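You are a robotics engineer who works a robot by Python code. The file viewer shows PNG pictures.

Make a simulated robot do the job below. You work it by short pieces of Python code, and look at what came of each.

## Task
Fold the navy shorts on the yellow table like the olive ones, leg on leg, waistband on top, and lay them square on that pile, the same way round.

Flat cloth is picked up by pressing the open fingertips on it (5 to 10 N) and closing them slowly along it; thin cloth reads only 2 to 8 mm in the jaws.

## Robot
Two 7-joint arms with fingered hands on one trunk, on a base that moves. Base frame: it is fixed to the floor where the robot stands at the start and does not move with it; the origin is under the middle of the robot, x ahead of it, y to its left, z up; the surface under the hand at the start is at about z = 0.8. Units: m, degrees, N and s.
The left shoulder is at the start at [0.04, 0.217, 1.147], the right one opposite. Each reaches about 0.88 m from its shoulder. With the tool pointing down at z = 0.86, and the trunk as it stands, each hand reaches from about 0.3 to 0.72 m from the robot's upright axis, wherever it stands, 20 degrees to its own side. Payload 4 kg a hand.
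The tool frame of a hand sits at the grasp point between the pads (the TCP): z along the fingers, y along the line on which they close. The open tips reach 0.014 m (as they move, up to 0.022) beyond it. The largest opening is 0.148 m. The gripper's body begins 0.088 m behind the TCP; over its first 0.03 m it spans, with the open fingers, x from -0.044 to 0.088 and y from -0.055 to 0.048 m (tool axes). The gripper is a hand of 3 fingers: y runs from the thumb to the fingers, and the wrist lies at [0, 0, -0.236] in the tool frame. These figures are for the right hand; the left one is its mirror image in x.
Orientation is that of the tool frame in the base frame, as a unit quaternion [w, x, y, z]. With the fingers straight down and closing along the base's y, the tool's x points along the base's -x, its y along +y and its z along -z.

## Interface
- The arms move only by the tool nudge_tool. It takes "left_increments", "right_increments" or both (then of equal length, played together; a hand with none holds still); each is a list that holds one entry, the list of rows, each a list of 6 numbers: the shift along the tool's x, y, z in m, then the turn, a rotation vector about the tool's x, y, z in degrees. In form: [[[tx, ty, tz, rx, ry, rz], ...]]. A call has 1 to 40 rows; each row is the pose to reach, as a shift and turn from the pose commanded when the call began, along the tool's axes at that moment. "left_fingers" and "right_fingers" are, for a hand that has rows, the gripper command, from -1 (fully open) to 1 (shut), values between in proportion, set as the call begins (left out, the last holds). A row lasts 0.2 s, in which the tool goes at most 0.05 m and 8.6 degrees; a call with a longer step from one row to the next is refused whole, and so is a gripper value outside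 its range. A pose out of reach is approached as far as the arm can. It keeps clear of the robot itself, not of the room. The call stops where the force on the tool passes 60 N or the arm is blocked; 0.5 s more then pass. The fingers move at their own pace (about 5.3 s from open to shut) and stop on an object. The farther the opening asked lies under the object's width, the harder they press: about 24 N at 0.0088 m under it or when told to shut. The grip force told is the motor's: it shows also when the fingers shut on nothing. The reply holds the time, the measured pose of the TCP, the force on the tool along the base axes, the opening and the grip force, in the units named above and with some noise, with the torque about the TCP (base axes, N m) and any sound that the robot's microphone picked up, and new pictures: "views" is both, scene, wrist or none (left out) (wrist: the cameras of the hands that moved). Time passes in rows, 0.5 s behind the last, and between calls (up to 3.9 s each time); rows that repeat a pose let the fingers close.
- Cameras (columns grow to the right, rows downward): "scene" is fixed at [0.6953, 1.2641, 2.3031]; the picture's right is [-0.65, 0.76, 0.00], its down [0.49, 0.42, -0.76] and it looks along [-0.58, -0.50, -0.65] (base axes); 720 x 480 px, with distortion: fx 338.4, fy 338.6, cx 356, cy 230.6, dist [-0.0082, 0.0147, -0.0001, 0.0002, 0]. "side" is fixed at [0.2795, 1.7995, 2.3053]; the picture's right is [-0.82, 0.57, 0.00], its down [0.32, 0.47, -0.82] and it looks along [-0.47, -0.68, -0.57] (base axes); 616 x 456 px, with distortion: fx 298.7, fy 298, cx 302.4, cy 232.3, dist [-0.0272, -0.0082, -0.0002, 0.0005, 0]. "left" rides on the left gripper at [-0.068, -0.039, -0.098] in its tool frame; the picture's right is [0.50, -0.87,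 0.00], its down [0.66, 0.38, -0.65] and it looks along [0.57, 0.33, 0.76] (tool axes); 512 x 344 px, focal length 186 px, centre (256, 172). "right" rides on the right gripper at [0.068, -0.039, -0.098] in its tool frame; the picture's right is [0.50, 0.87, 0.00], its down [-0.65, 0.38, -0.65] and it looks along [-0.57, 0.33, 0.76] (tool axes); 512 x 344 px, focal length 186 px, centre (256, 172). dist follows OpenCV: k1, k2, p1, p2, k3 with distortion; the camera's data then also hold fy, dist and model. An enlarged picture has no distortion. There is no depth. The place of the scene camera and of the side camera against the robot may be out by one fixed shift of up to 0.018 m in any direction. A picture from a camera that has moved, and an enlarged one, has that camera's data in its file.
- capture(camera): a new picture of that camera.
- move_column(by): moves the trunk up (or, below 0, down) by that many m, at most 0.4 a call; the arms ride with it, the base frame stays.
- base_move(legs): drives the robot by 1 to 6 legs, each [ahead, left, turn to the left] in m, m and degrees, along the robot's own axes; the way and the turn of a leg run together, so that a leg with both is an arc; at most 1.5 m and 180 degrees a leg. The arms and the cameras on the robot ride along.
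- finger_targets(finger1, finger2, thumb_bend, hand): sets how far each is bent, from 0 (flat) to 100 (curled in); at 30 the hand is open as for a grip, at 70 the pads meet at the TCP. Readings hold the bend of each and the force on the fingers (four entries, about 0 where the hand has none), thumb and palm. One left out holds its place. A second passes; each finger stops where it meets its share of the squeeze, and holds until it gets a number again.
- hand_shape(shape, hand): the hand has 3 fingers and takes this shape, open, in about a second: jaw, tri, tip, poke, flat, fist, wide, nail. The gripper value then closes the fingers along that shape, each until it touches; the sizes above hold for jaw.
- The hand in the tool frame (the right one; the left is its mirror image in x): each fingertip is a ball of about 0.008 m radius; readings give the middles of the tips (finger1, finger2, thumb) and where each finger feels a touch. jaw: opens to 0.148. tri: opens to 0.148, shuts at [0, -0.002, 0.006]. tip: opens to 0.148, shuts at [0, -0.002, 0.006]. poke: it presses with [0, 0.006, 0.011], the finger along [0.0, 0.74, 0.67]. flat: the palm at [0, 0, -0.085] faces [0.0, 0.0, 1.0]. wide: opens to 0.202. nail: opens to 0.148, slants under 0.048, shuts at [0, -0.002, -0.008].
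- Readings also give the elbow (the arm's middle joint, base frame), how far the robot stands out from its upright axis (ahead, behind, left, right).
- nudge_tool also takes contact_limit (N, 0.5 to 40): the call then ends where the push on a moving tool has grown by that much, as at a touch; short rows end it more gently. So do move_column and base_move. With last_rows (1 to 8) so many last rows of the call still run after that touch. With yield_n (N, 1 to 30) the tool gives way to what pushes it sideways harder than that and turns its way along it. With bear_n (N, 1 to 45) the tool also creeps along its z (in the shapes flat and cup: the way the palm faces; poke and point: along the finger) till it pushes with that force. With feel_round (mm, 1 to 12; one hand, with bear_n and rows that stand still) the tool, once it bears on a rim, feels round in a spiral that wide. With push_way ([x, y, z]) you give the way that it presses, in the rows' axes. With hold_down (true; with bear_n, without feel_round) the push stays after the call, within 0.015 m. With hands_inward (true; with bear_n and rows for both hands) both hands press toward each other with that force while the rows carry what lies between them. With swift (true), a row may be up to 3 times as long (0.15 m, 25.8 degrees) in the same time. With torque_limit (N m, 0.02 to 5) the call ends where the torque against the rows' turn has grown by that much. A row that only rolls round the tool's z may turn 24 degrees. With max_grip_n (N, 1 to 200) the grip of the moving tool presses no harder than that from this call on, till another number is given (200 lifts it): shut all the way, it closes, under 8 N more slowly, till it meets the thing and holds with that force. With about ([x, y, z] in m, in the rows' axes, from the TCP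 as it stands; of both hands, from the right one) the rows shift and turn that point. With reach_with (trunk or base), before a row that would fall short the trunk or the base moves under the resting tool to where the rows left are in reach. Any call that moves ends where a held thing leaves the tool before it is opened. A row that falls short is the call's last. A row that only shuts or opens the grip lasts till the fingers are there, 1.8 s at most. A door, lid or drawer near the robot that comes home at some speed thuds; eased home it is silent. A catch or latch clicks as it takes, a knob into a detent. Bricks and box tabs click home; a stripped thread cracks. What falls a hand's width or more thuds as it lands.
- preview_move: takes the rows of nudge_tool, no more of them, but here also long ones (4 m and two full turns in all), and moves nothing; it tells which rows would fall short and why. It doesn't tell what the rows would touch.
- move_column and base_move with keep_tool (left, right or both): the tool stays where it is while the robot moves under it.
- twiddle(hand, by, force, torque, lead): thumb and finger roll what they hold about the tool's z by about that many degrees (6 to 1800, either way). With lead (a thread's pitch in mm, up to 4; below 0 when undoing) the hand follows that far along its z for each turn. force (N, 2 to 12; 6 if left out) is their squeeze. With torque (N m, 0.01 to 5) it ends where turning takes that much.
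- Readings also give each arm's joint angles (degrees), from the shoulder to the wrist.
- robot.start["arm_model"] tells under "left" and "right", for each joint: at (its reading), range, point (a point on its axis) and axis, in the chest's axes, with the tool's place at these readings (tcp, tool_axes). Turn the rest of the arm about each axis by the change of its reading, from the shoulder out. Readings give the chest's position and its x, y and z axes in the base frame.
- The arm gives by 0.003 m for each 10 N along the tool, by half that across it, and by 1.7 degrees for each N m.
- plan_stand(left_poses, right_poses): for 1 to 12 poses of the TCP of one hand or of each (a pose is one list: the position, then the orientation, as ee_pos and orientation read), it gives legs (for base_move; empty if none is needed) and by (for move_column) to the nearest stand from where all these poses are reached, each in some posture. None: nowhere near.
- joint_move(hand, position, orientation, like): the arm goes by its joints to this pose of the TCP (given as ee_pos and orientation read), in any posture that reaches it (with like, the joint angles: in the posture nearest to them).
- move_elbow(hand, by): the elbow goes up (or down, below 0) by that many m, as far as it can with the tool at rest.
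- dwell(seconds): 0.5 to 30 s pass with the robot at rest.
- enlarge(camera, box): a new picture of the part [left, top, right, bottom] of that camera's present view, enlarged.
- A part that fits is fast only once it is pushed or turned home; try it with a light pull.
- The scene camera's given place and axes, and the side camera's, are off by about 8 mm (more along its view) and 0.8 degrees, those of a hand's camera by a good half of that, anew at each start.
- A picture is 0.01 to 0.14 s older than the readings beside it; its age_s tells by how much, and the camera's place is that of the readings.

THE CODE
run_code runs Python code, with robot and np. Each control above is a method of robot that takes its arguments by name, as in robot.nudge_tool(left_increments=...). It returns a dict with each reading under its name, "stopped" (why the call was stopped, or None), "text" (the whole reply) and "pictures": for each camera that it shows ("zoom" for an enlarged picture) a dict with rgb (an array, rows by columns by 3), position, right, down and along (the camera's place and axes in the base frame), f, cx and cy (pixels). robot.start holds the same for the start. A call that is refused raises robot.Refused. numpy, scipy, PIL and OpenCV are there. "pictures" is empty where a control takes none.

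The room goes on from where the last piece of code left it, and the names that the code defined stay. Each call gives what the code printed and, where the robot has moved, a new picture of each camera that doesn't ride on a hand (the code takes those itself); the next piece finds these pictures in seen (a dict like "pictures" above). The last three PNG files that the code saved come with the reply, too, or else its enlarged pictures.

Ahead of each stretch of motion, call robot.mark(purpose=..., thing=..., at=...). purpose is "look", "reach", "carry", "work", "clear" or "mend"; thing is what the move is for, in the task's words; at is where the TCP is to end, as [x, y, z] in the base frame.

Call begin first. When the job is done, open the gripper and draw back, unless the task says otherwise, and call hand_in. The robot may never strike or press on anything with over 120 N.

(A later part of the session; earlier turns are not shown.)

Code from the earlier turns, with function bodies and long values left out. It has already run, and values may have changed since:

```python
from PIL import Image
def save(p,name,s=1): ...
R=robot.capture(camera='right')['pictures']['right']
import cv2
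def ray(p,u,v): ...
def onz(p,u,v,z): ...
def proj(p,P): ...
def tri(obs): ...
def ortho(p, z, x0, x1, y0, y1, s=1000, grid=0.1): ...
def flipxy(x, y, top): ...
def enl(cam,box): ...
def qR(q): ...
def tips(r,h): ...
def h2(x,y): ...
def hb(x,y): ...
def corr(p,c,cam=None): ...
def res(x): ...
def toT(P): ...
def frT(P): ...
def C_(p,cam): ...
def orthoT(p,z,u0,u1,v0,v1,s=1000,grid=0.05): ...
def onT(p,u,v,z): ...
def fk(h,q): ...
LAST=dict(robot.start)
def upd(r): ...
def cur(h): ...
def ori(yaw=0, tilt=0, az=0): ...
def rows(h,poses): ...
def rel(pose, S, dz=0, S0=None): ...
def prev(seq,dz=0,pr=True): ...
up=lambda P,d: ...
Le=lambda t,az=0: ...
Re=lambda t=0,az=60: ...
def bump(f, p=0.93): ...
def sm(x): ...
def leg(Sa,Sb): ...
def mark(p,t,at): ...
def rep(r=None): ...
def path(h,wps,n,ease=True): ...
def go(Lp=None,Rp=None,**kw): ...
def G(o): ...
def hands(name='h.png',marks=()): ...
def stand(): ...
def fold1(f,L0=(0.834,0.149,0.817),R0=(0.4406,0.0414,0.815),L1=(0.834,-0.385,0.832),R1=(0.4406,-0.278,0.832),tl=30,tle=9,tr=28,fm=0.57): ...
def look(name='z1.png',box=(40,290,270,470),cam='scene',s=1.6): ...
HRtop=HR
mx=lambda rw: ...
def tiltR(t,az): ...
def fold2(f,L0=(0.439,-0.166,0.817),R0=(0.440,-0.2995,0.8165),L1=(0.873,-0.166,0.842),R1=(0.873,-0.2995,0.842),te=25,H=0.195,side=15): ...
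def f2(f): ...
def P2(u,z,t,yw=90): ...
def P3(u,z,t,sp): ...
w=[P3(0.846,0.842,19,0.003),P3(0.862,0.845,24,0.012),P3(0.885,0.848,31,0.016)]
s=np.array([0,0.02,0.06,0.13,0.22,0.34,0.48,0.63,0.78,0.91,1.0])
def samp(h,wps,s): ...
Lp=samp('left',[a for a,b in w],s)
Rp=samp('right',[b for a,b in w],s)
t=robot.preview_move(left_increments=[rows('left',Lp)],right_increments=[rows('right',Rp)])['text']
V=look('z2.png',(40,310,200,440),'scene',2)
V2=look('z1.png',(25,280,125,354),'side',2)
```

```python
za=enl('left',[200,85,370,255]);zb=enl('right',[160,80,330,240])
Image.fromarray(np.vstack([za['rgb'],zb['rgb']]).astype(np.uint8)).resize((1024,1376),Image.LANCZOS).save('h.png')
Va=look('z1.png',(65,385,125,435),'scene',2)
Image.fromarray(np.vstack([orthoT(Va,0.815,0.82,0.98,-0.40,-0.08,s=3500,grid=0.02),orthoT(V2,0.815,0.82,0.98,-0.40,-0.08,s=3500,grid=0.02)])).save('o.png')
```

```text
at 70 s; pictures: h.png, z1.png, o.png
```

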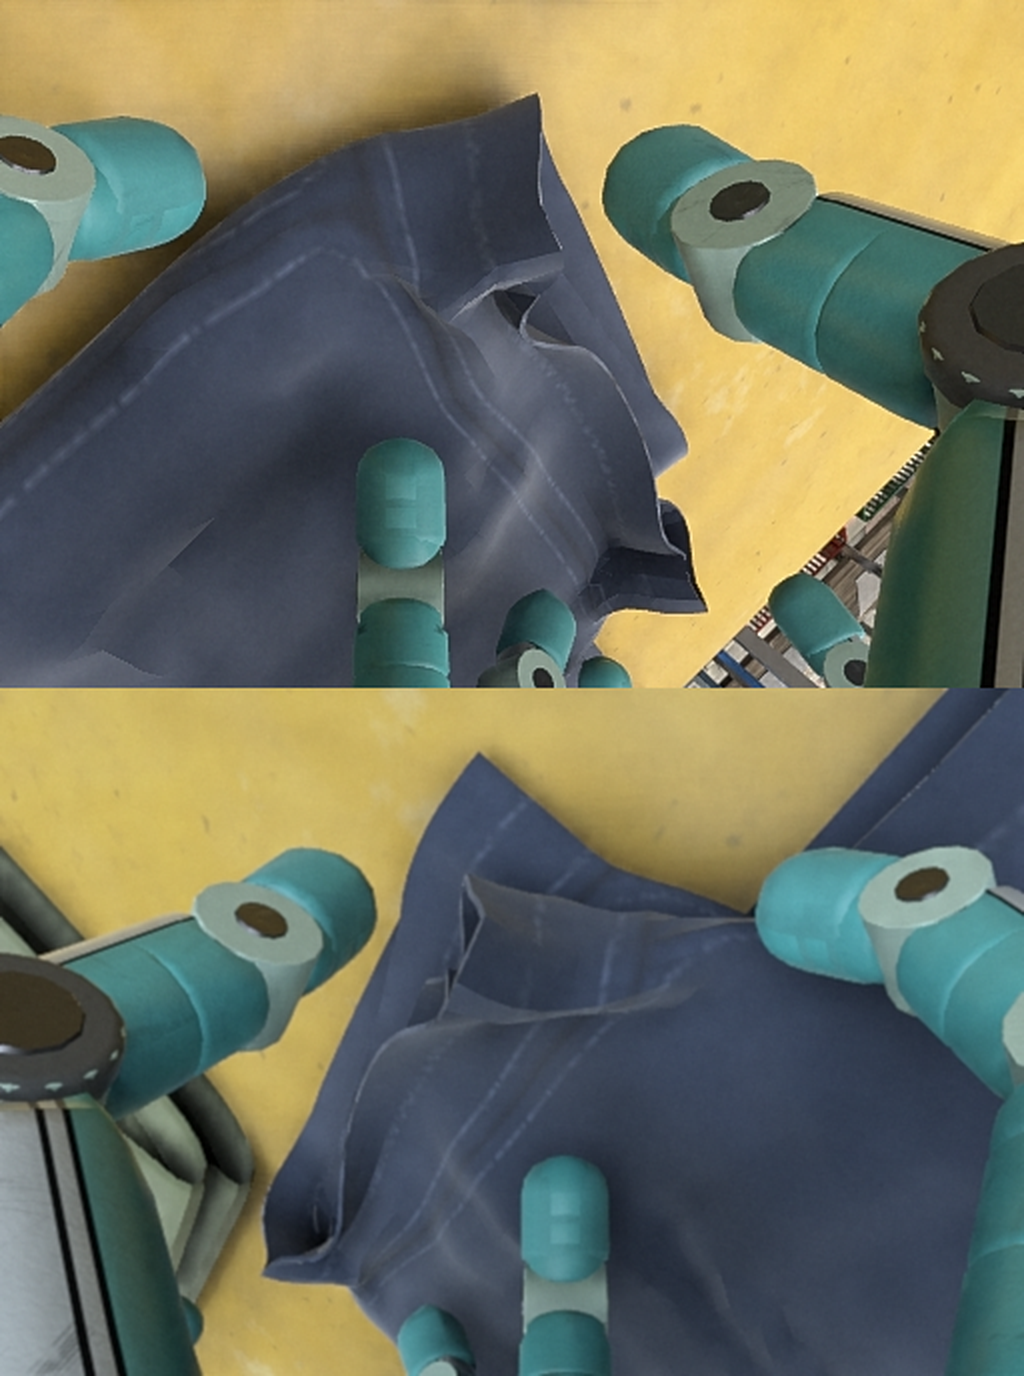

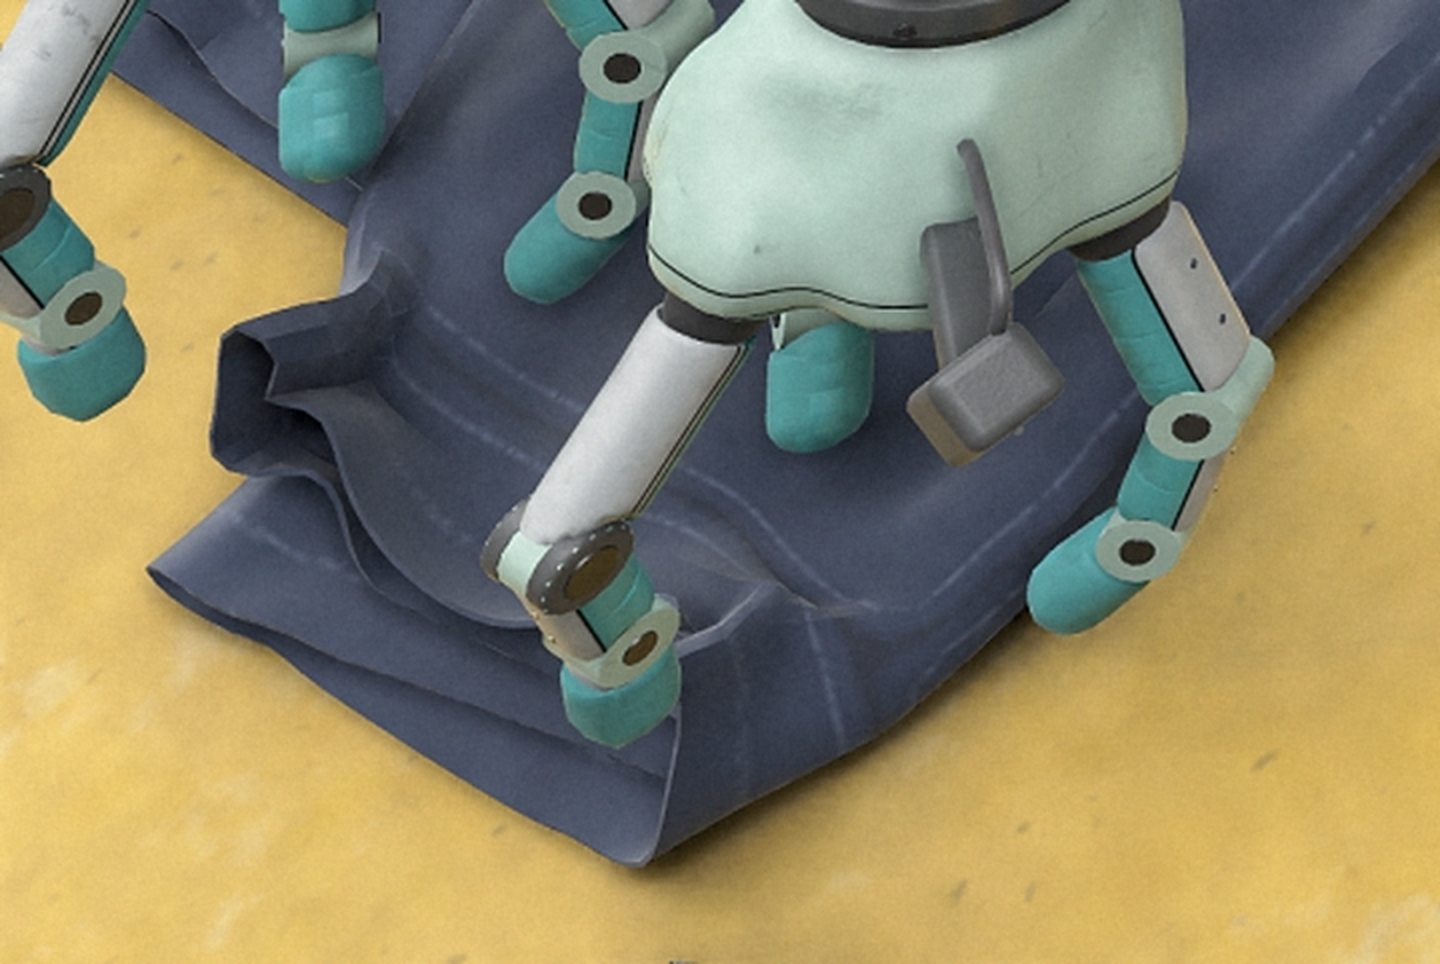

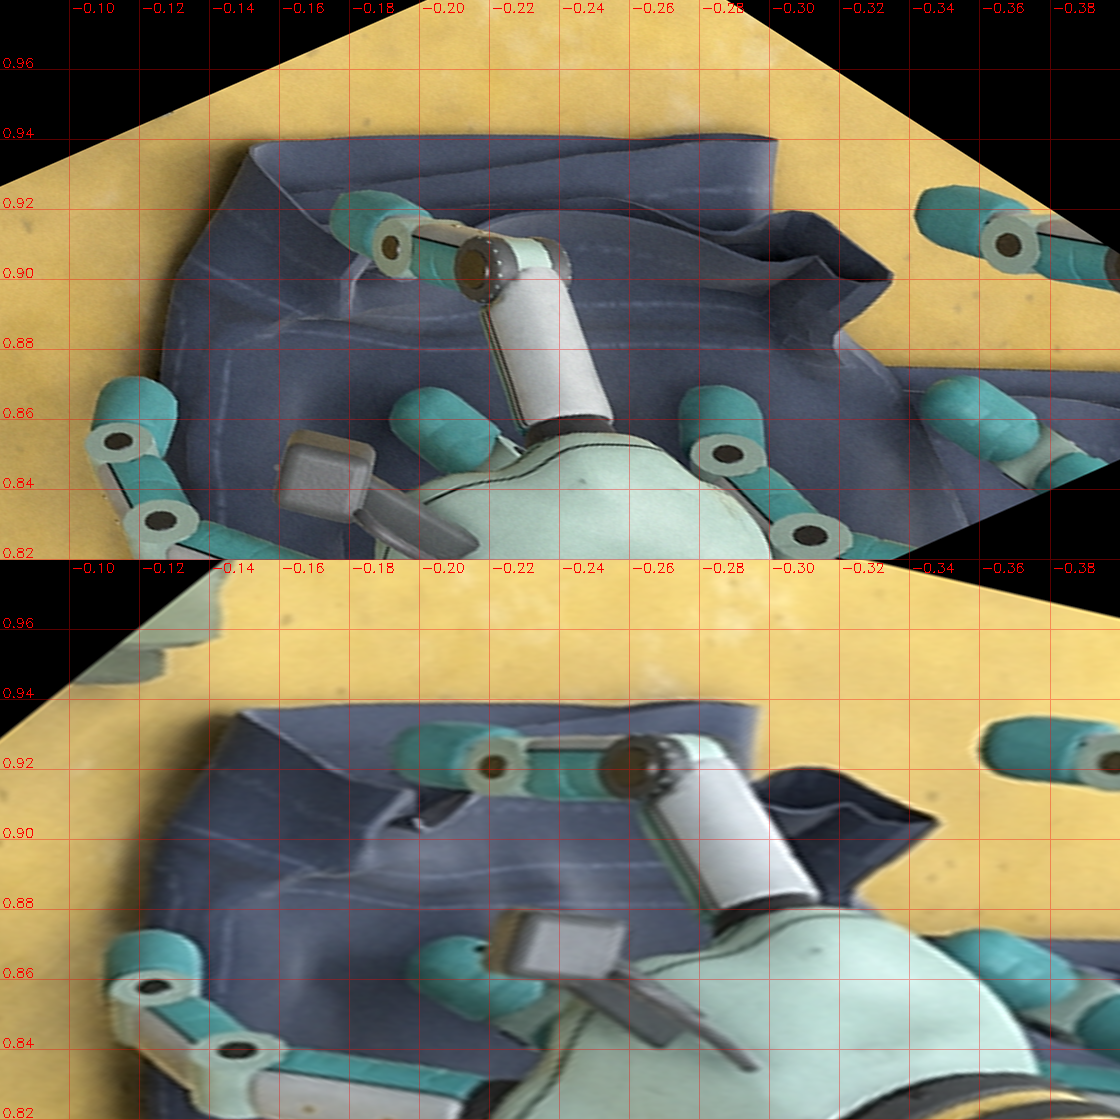

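```python
def bytip(h,i,p,R_): return (np.array(p)-R_.apply(np.array(LAST[h+'_fingertips'][i])),R_)
wl=[bytip('left',1,(0.884,-0.191,0.828),ori(90,33,-4)),bytip('left',1,(0.905,-0.183,0.820),ori(90,39,2)),bytip('left',1,(0.927,-0.168,0.817),ori(90,45,4))]
wr=[bytip('right',1,(0.884,-0.276,0.828),ori(90,33,4)),bytip('right',1,(0.905,-0.288,0.820),ori(90,39,-2)),bytip('right',1,(0.927,-0.306,0.817),ori(90,45,-4))]
Lp=path('left',wl,10);Rp=path('right',wr,10)
t=robot.preview_move(left_increments=[rows('left',Lp)],right_increments=[rows('right',Rp)])['text'];print(t)
for h,w in(('left',wl),('right',wr)): print(np.round(w[-1][0]+w[-1][1].apply(np.array(LAST[h+'_fingertips'])),3))
mark('work','navy shorts, smooth the waistband',wl[-1][0])
if 'every row' in t: r=go(Lp,Rp)
print(np.round([toT(t_) for h in('left','right') for t_ in tips(LAST,h)],4))
HL,HR=hands()
Va=look('z1.png',(55,370,145,440),'scene',2)
```

```text
every row is in reach
left fingertips at the last pose, as now bent (base frame): [[0.911, 0.189, 0.821], [0.935, 0.116, 0.816], [0.967, 0.165, 0.864]]
right fingertips at the last pose, as now bent (base frame): [[0.996, -0.087, 0.82], [0.976, -0.015, 0.817], [1.03, -0.037, 0.865]]
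[[ 0.927 -0.092  0.821]
 [ 0.927 -0.168  0.817]
 [ 0.972 -0.131  0.864]]
[[ 0.925 -0.38   0.821]
 [ 0.927 -0.306  0.817]
 [ 0.973 -0.342  0.866]]
t 73.6 stand [ 0.117 -0.233  0.409] chest z 1.1508
left [ 0.9393 -0.1313  0.8377] z-axis [ 0.7   0.05 -0.71] F [0.3, 0.3, 0.6] open 0.0703 grip 0.0 q [74.8, -2.8, -77.0, 21.5, -150.0, 49.9, 24.9]
right [ 0.9369 -0.3434  0.8385] z-axis [ 0.71 -0.05 -0.71] F [-0.2, 0.6, -2.2] open 0.0707 grip 0.0 q [81.8, 2.8, -110.9, 32.1, -126.3, 44.2, 41.3]
[[ 0.9285 -0.0932  0.8203]
 [ 0.9295 -0.1672  0.8169]
 [ 0.9744 -0.132   0.8631]
 [ 0.9244 -0.3804  0.8202]
 [ 0.9263 -0.307   0.8168]
 [ 0.9727 -0.3428  0.8658]]
at 74 s; pictures: scene, side, h.png, z1.png
```

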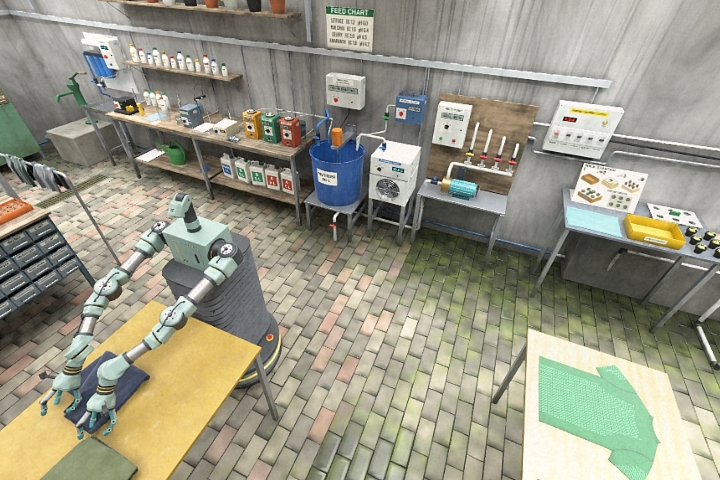

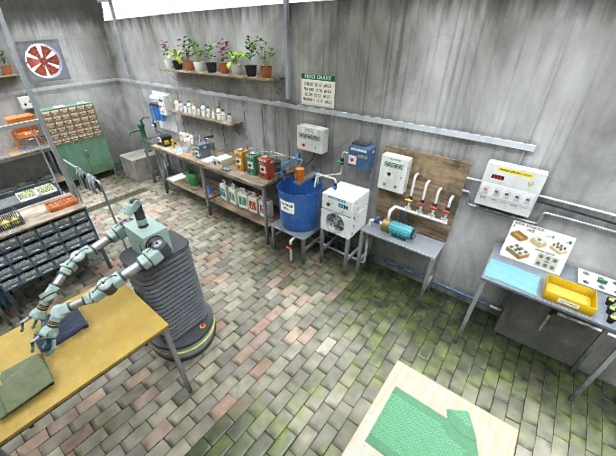

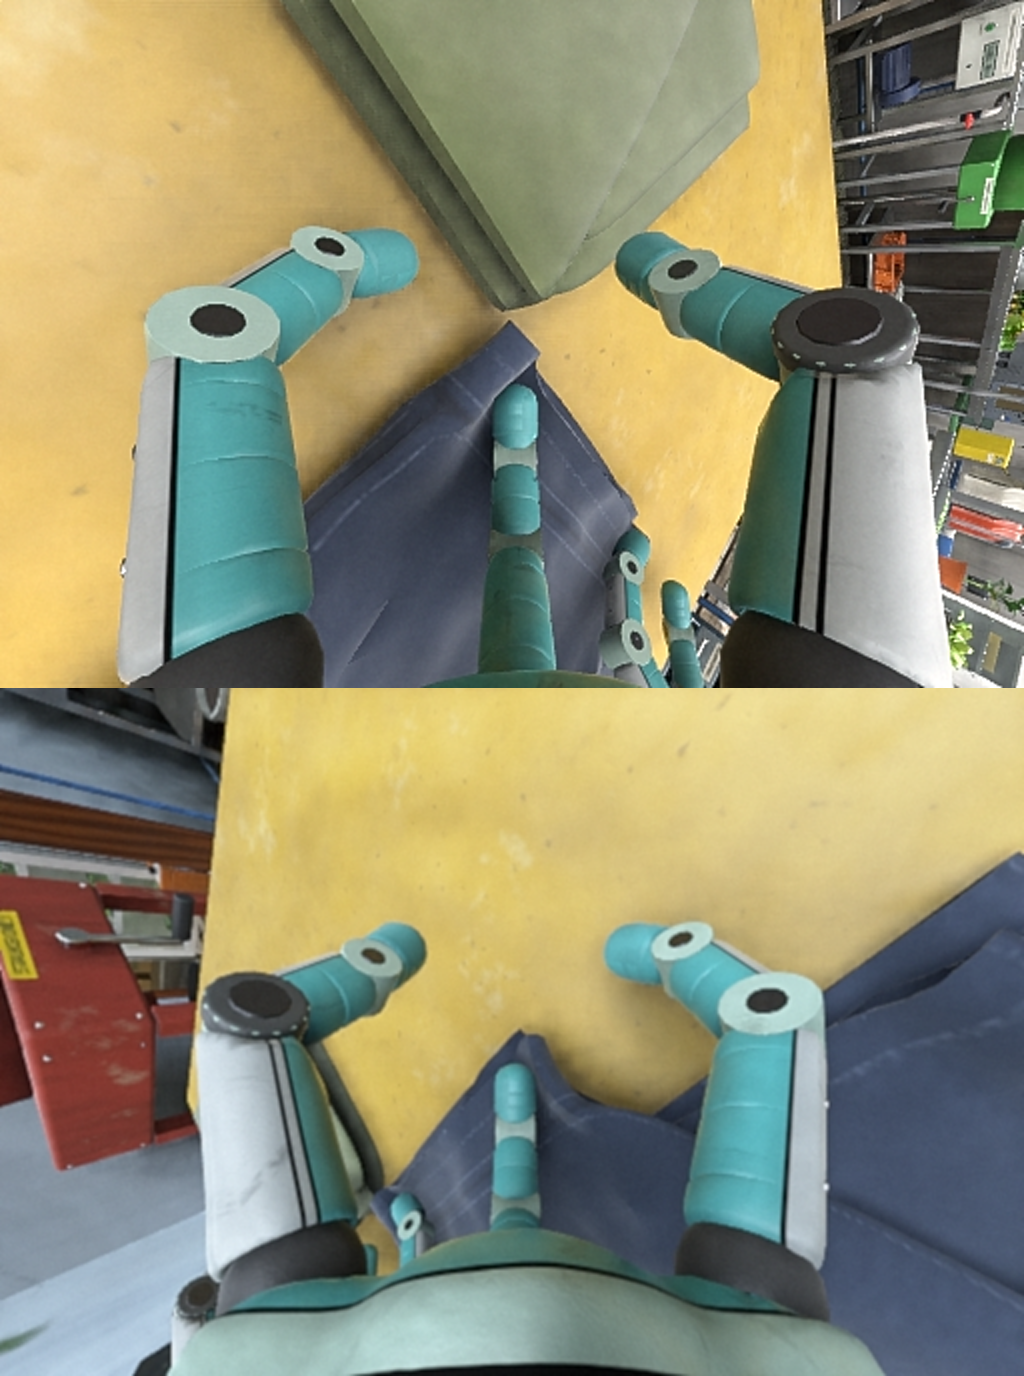

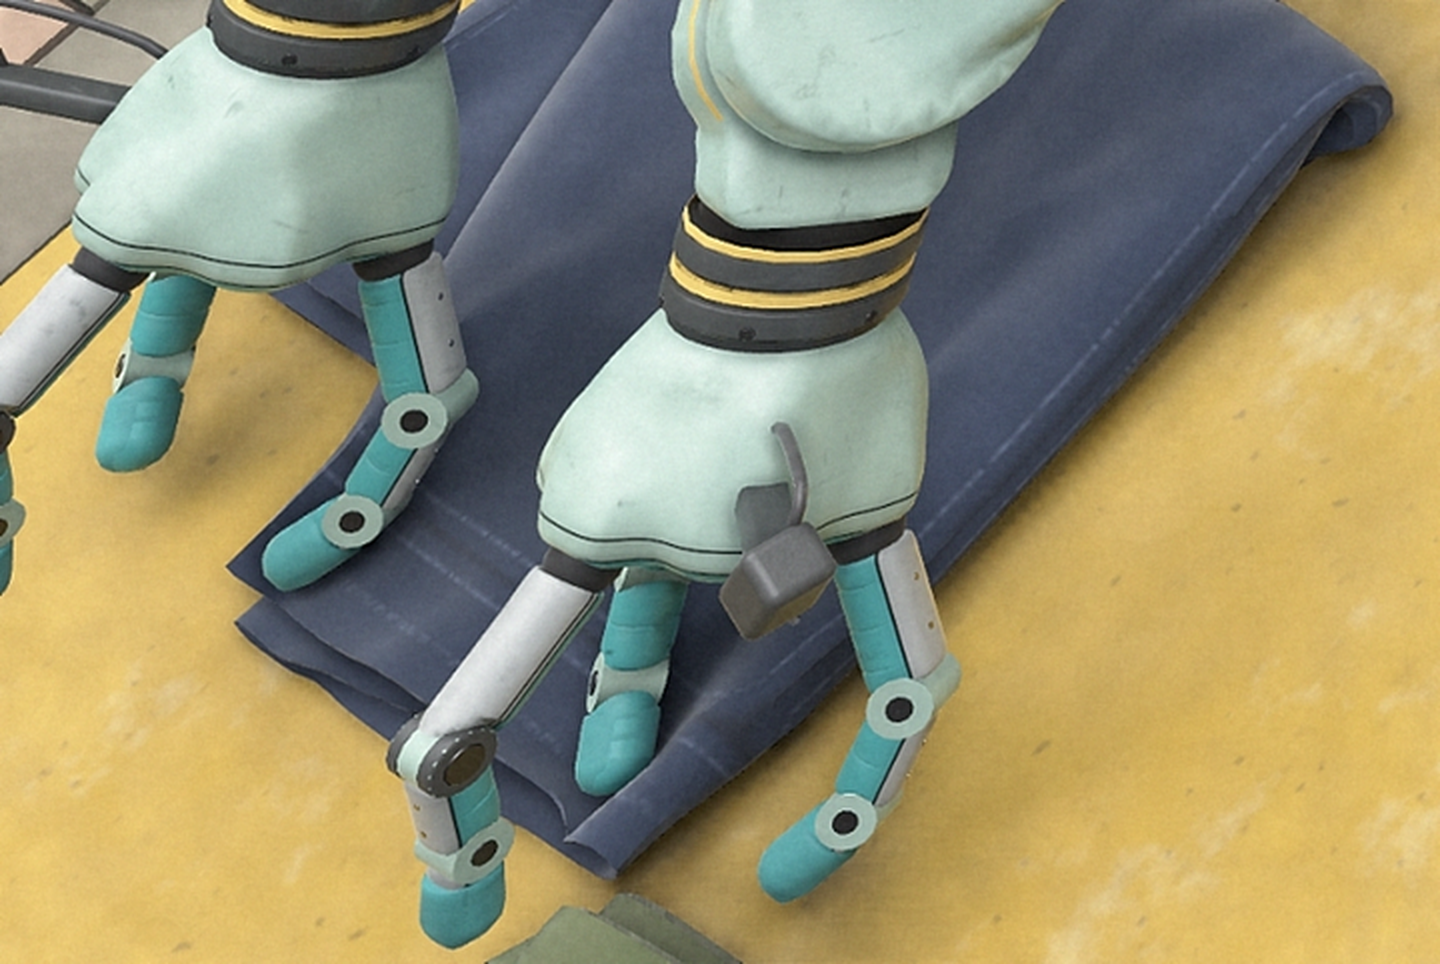

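```python
Ra_=enl('right',[0,0,260,260]);La_=enl('left',[330,0,512,240])
Image.fromarray(np.vstack([np.rot90(Ra_['rgb'],0),La_['rgb']]).astype(np.uint8)).resize((1024,1376),Image.LANCZOS).save('h.png')
def pano(p,az0,az1,el0,el1,s=10):
    az=np.radians(np.linspace(az0,az1,int(abs(az1-az0)*s)));el=np.radians(np.linspace(el1,el0,int((el1-el0)*s)))
    A,E=np.meshgrid(az,el);D=np.stack([np.cos(E)*np.cos(A),np.cos(E)*np.sin(A),np.sin(E)],-1)
    uv=proj(p,np.array(p['position'])+frT(D.reshape(-1,3)).reshape(D.shape)*3).astype(np.float32)
    im=cv2.remap(np.array(p['rgb']).astype(np.uint8),uv[...,0],uv[...,1],cv2.INTER_CUBIC).copy()
    for a in np.arange(min(az0,az1),max(az0,az1),10):
        c=int((a-az0)/(az1-az0)*im.shape[1]);cv2.line(im,(c,0),(c,8),(255,0,0),1);cv2.putText(im,'%d'%a,(c+2,20),0,0.4,(255,0,0),1)
    for e in np.arange(el0,el1,10):
        r_=int((el1-e)*s);cv2.line(im,(0,r_),(8,r_),(255,0,0),1);cv2.putText(im,'%d'%e,(10,r_),0,0.4,(255,0,0),1)
    return im
ps=[C_(R,'right'),HRtop,HR,HL]
Image.fromarray(np.vstack([pano(p,70,-70,-35,10,s=9) for p in ps])).save('o.png')
for p in ps: print(toT(p['position']).round(3))
HRend2=HR
```

```text
[ 0.31  -0.247  1.199]
[ 0.369 -0.219  1.027]
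[ 0.894 -0.407  0.939]
[ 0.896 -0.068  0.938]
at 74 s; pictures: h.png, o.png
```

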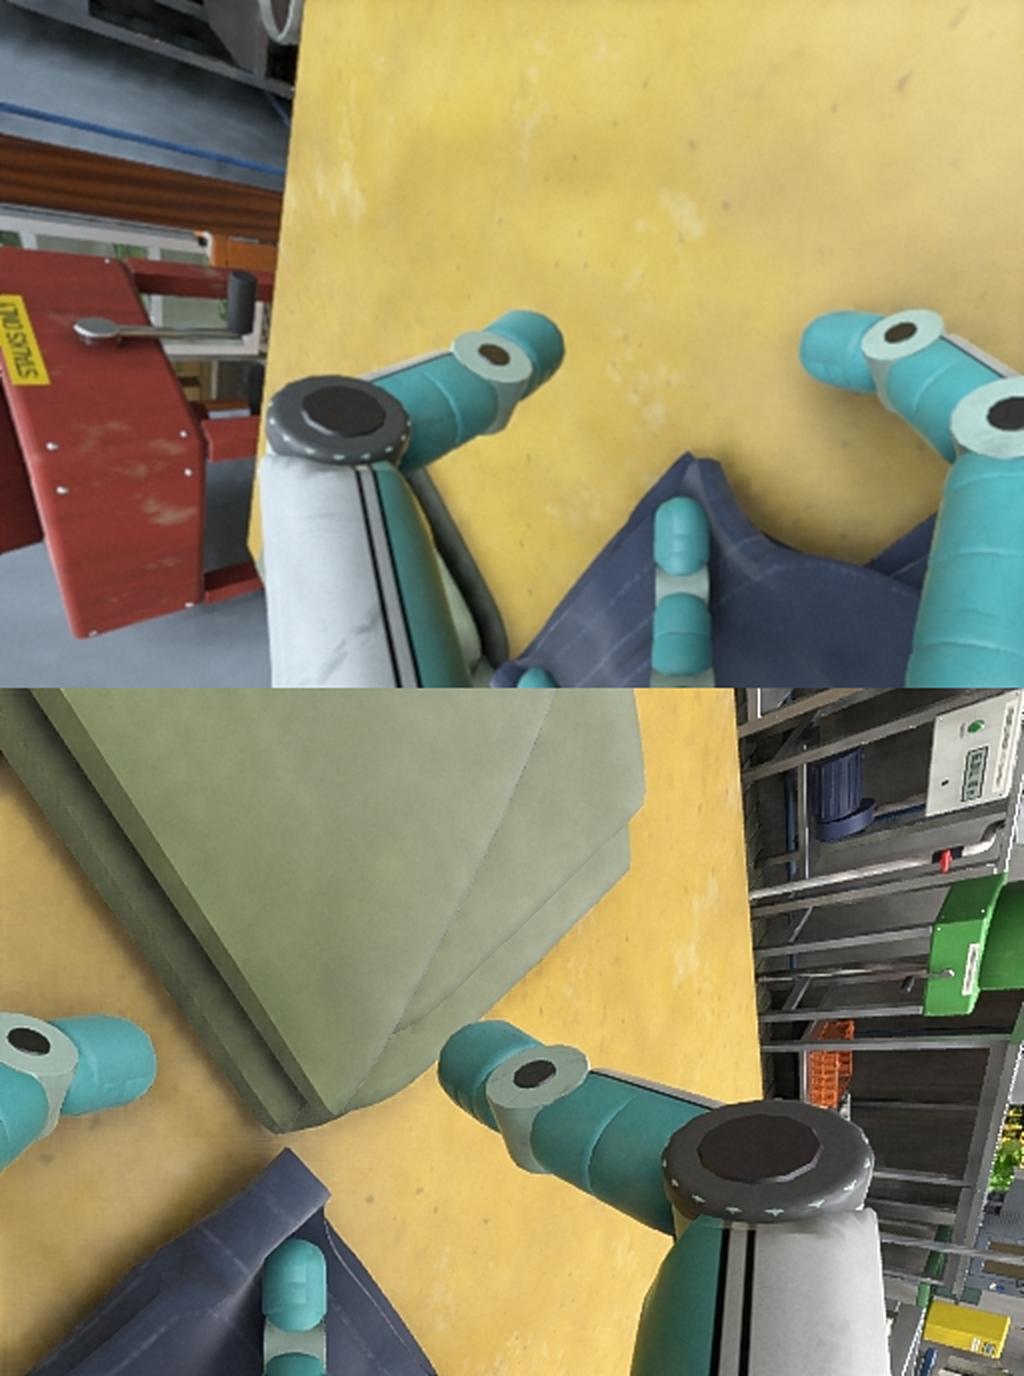

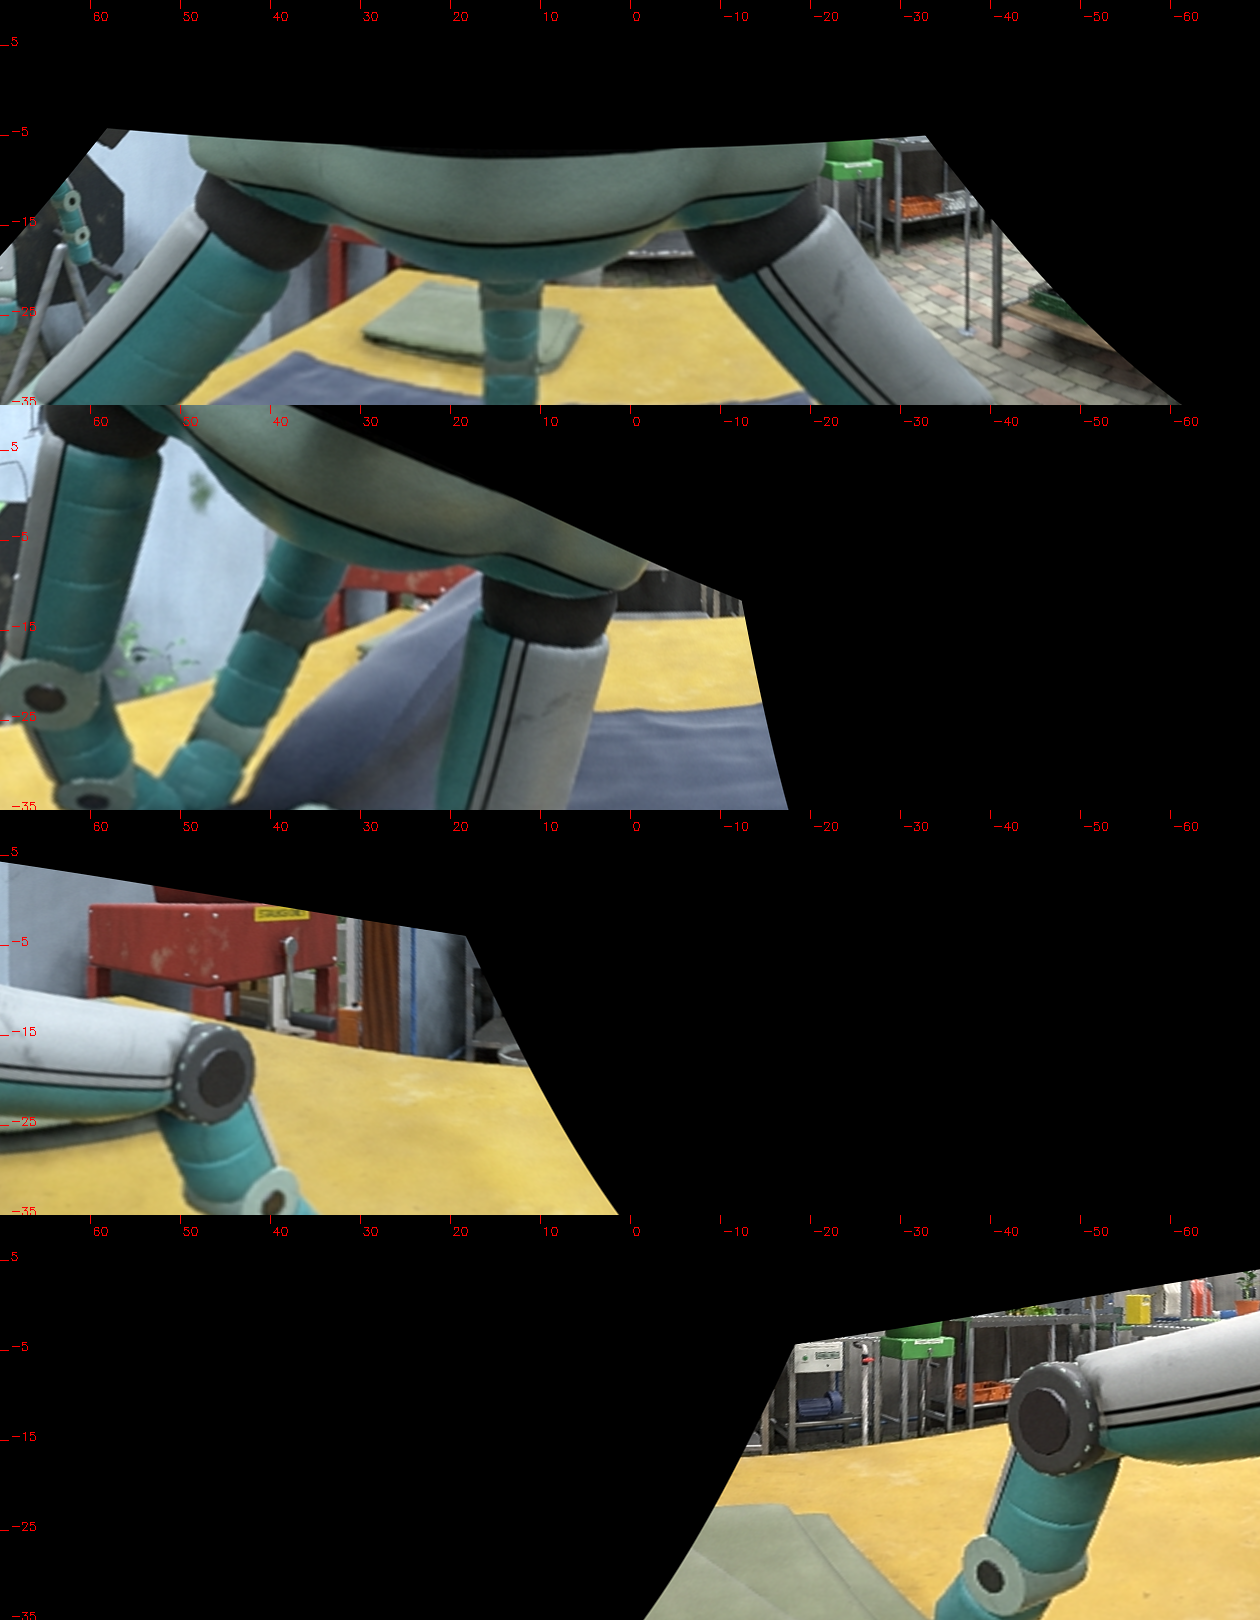

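```python
S5=np.array((0.99,-0.755,133));S6=np.array((1.575,-0.27,163))
gL=((0.71,-0.368,0.822),ori(-90,6,0));gR=((0.715,-0.175,0.822),ori(-90,6,0))
def lay(u,z,t,az=0): return ((u,-0.098,z),ori(-90,t,az)),((u,0.095,z),ori(-90,t,az))
mid=lambda P,h:(np.array(P[0])+[0,0,0.12],P[1])
for S in (S5,np.array((0.93,-0.755,128))):
    print(S);prev([(S,up(gL,0.13),up(gR,0.13)),(S,gL,gR),(S,up(gL,0.15),up(gR,0.15)),(S,up(gL,0.33),up(gR,0.33))])
for S in (S6,np.array((1.575,-0.32,160)),np.array((1.58,-0.38,155))):
  for te,az in ((0,180),(12,180)):
    print(S,te);prev([(S5,up(gL,0.13),up(gR,0.13)),(S5,up(gL,0.33),up(gR,0.33)),(S,*lay(1.2,1.12,10)),(S,*lay(1.1,0.98,5)),(S,*lay(0.99,0.86,te,az))])
```

```text
[  0.99   -0.755 133.   ]
every row is in reach
[  0.93   -0.755 128.   ]
every row is in reach
[  1.575  -0.27  163.   ] 0
every row is in reach
[  1.575  -0.27  163.   ] 12
every row is in reach
[  1.575  -0.32  160.   ] 0
right hand would fall short: row 5 (row 5: the arm is stretched; short by 0.009 m and 0.0 degrees; no clear posture reaches the last pose from here; it does with the base 0.1 m ahead and 0.0 to the left; it does with the tool turned by [9.0, -12.0, 0.0] degrees about the base axes; with reach_with the robot looks for a place from which the rows are in reach)
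[  1.575  -0.32  160.   ] 12
every row is in reach
[  1.58  -0.38 155.  ] 0
left hand would fall short: row 5 (row 5: the arm is stretched; short by 0.011 m and 0.0 degrees; no clear posture reaches the last pose from here; it does with the base 0.1 m ahead and 0.0 to the left; it does with the tool turned by [-1.0, -15.0, 0.0] degrees about the base axes; with reach_with the robot looks for a place from which the rows are in reach)
right hand would fall short: row 5 (row 5: the arm is stretched; short by 0.092 m and 3.0 degrees; no clear posture reaches the last pose from here; it does with the base 0.1 m ahead and 0.0 to the left; it does with the tool turned by [20.0, -22.0, 0.0] degrees about the base axes; with reach_with the robot looks for a place from which the rows are in reach)
[  1.58  -0.38 155.  ] 12
right hand would fall short: row 5 (row 5: the arm is stretched; short by 0.012 m and 1.0 degrees; no clear posture reaches the last pose from here; it does with the base 0.1 m ahead and 0.0 to the left; it does with the tool turned by [0.0, -15.0, -2.0] degrees about the base axes; with reach_with the robot looks for a place from which the rows are in reach)
at 74 s; pictures: scene, side
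```

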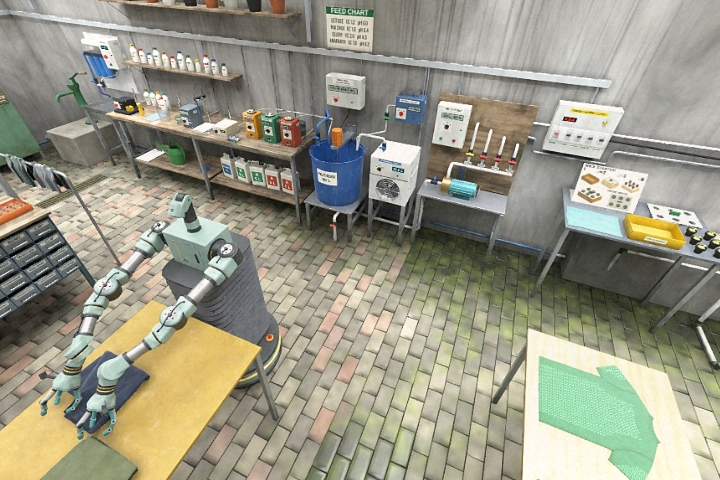

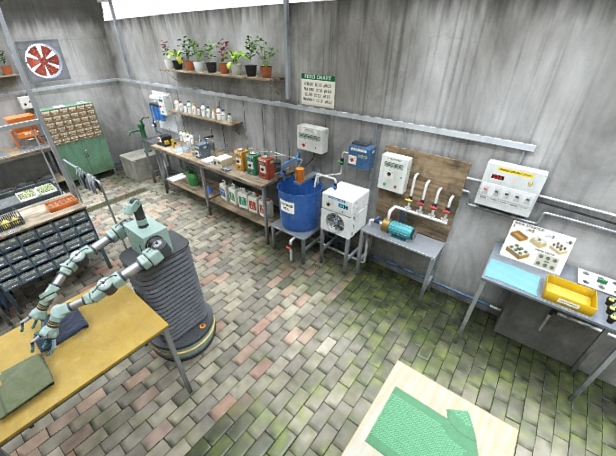

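```python
S5=np.array((0.96,-0.755,130))
La=rel(up(gL,0.11),S5);Ra=rel(up(gR,0.11),S5);print(La[0],Ra[0])
pl,rl=cur('left');pr,rr=cur('right')
Lp=path('left',[(pl+[-0.004,0.002,0.035],rl),(pl+[-0.10,-0.02,0.09],ori(100,28,0)),La],16)
Rp=path('right',[(pr+[-0.004,-0.002,0.035],rr),(pr+[-0.07,-0.03,0.09],ori(100,28,0)),Ra],16)
print(mx(rows('left',Lp)),mx(rows('right',Rp)))
t=robot.preview_move(left_increments=[rows('left',Lp)],right_increments=[rows('right',Rp)])['text'];print(t)
mark('clear','navy shorts, waistband',La[0])
if 'every row' in t: r=go(Lp,Rp,left_fingers=G(0.045),right_fingers=G(0.045))
HL,HR=hands()
V=look('z2.png',(45,335,165,440),'scene',2)
V2=look('z1.png',(15,290,115,364),'side',2)
```

```text
[ 0.574453   -0.28677053  0.932     ] [ 0.71999444 -0.41362356  0.932     ]
(np.float64(0.03625868838584562), np.float64(6.0843746635149705)) (np.float64(0.025465107603185017), np.float64(6.866566703374145))
every row is in reach
left fingertips at the last pose, as now bent (base frame): [[0.589, -0.109, 0.927], [0.658, -0.137, 0.927], [0.648, -0.064, 0.921]]
right fingertips at the last pose, as now bent (base frame): [[0.836, -0.214, 0.928], [0.768, -0.186, 0.928], [0.827, -0.139, 0.921]]
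t 78.1 stand [ 0.117 -0.233  0.409] chest z 1.1494
left [ 0.5732 -0.2867  0.9308] z-axis [-0.06 -0.08 -0.99] F [-0.5, -0.4, 0.1] open 0.0455 grip 0.0 q [85.6, 6.9, -80.5, 91.3, -129.4, 116.3, 95.4]
right [ 0.7204 -0.4124  0.9311] z-axis [-0.06 -0.08 -0.99] F [0.1, -0.2, 0.8] open 0.0444 grip 0.1 q [105.5, 19.4, -119.9, 65.3, -96.5, 96.6, -40.4]
at 78 s; pictures: scene, side, h.png, z2.png, z1.png
```

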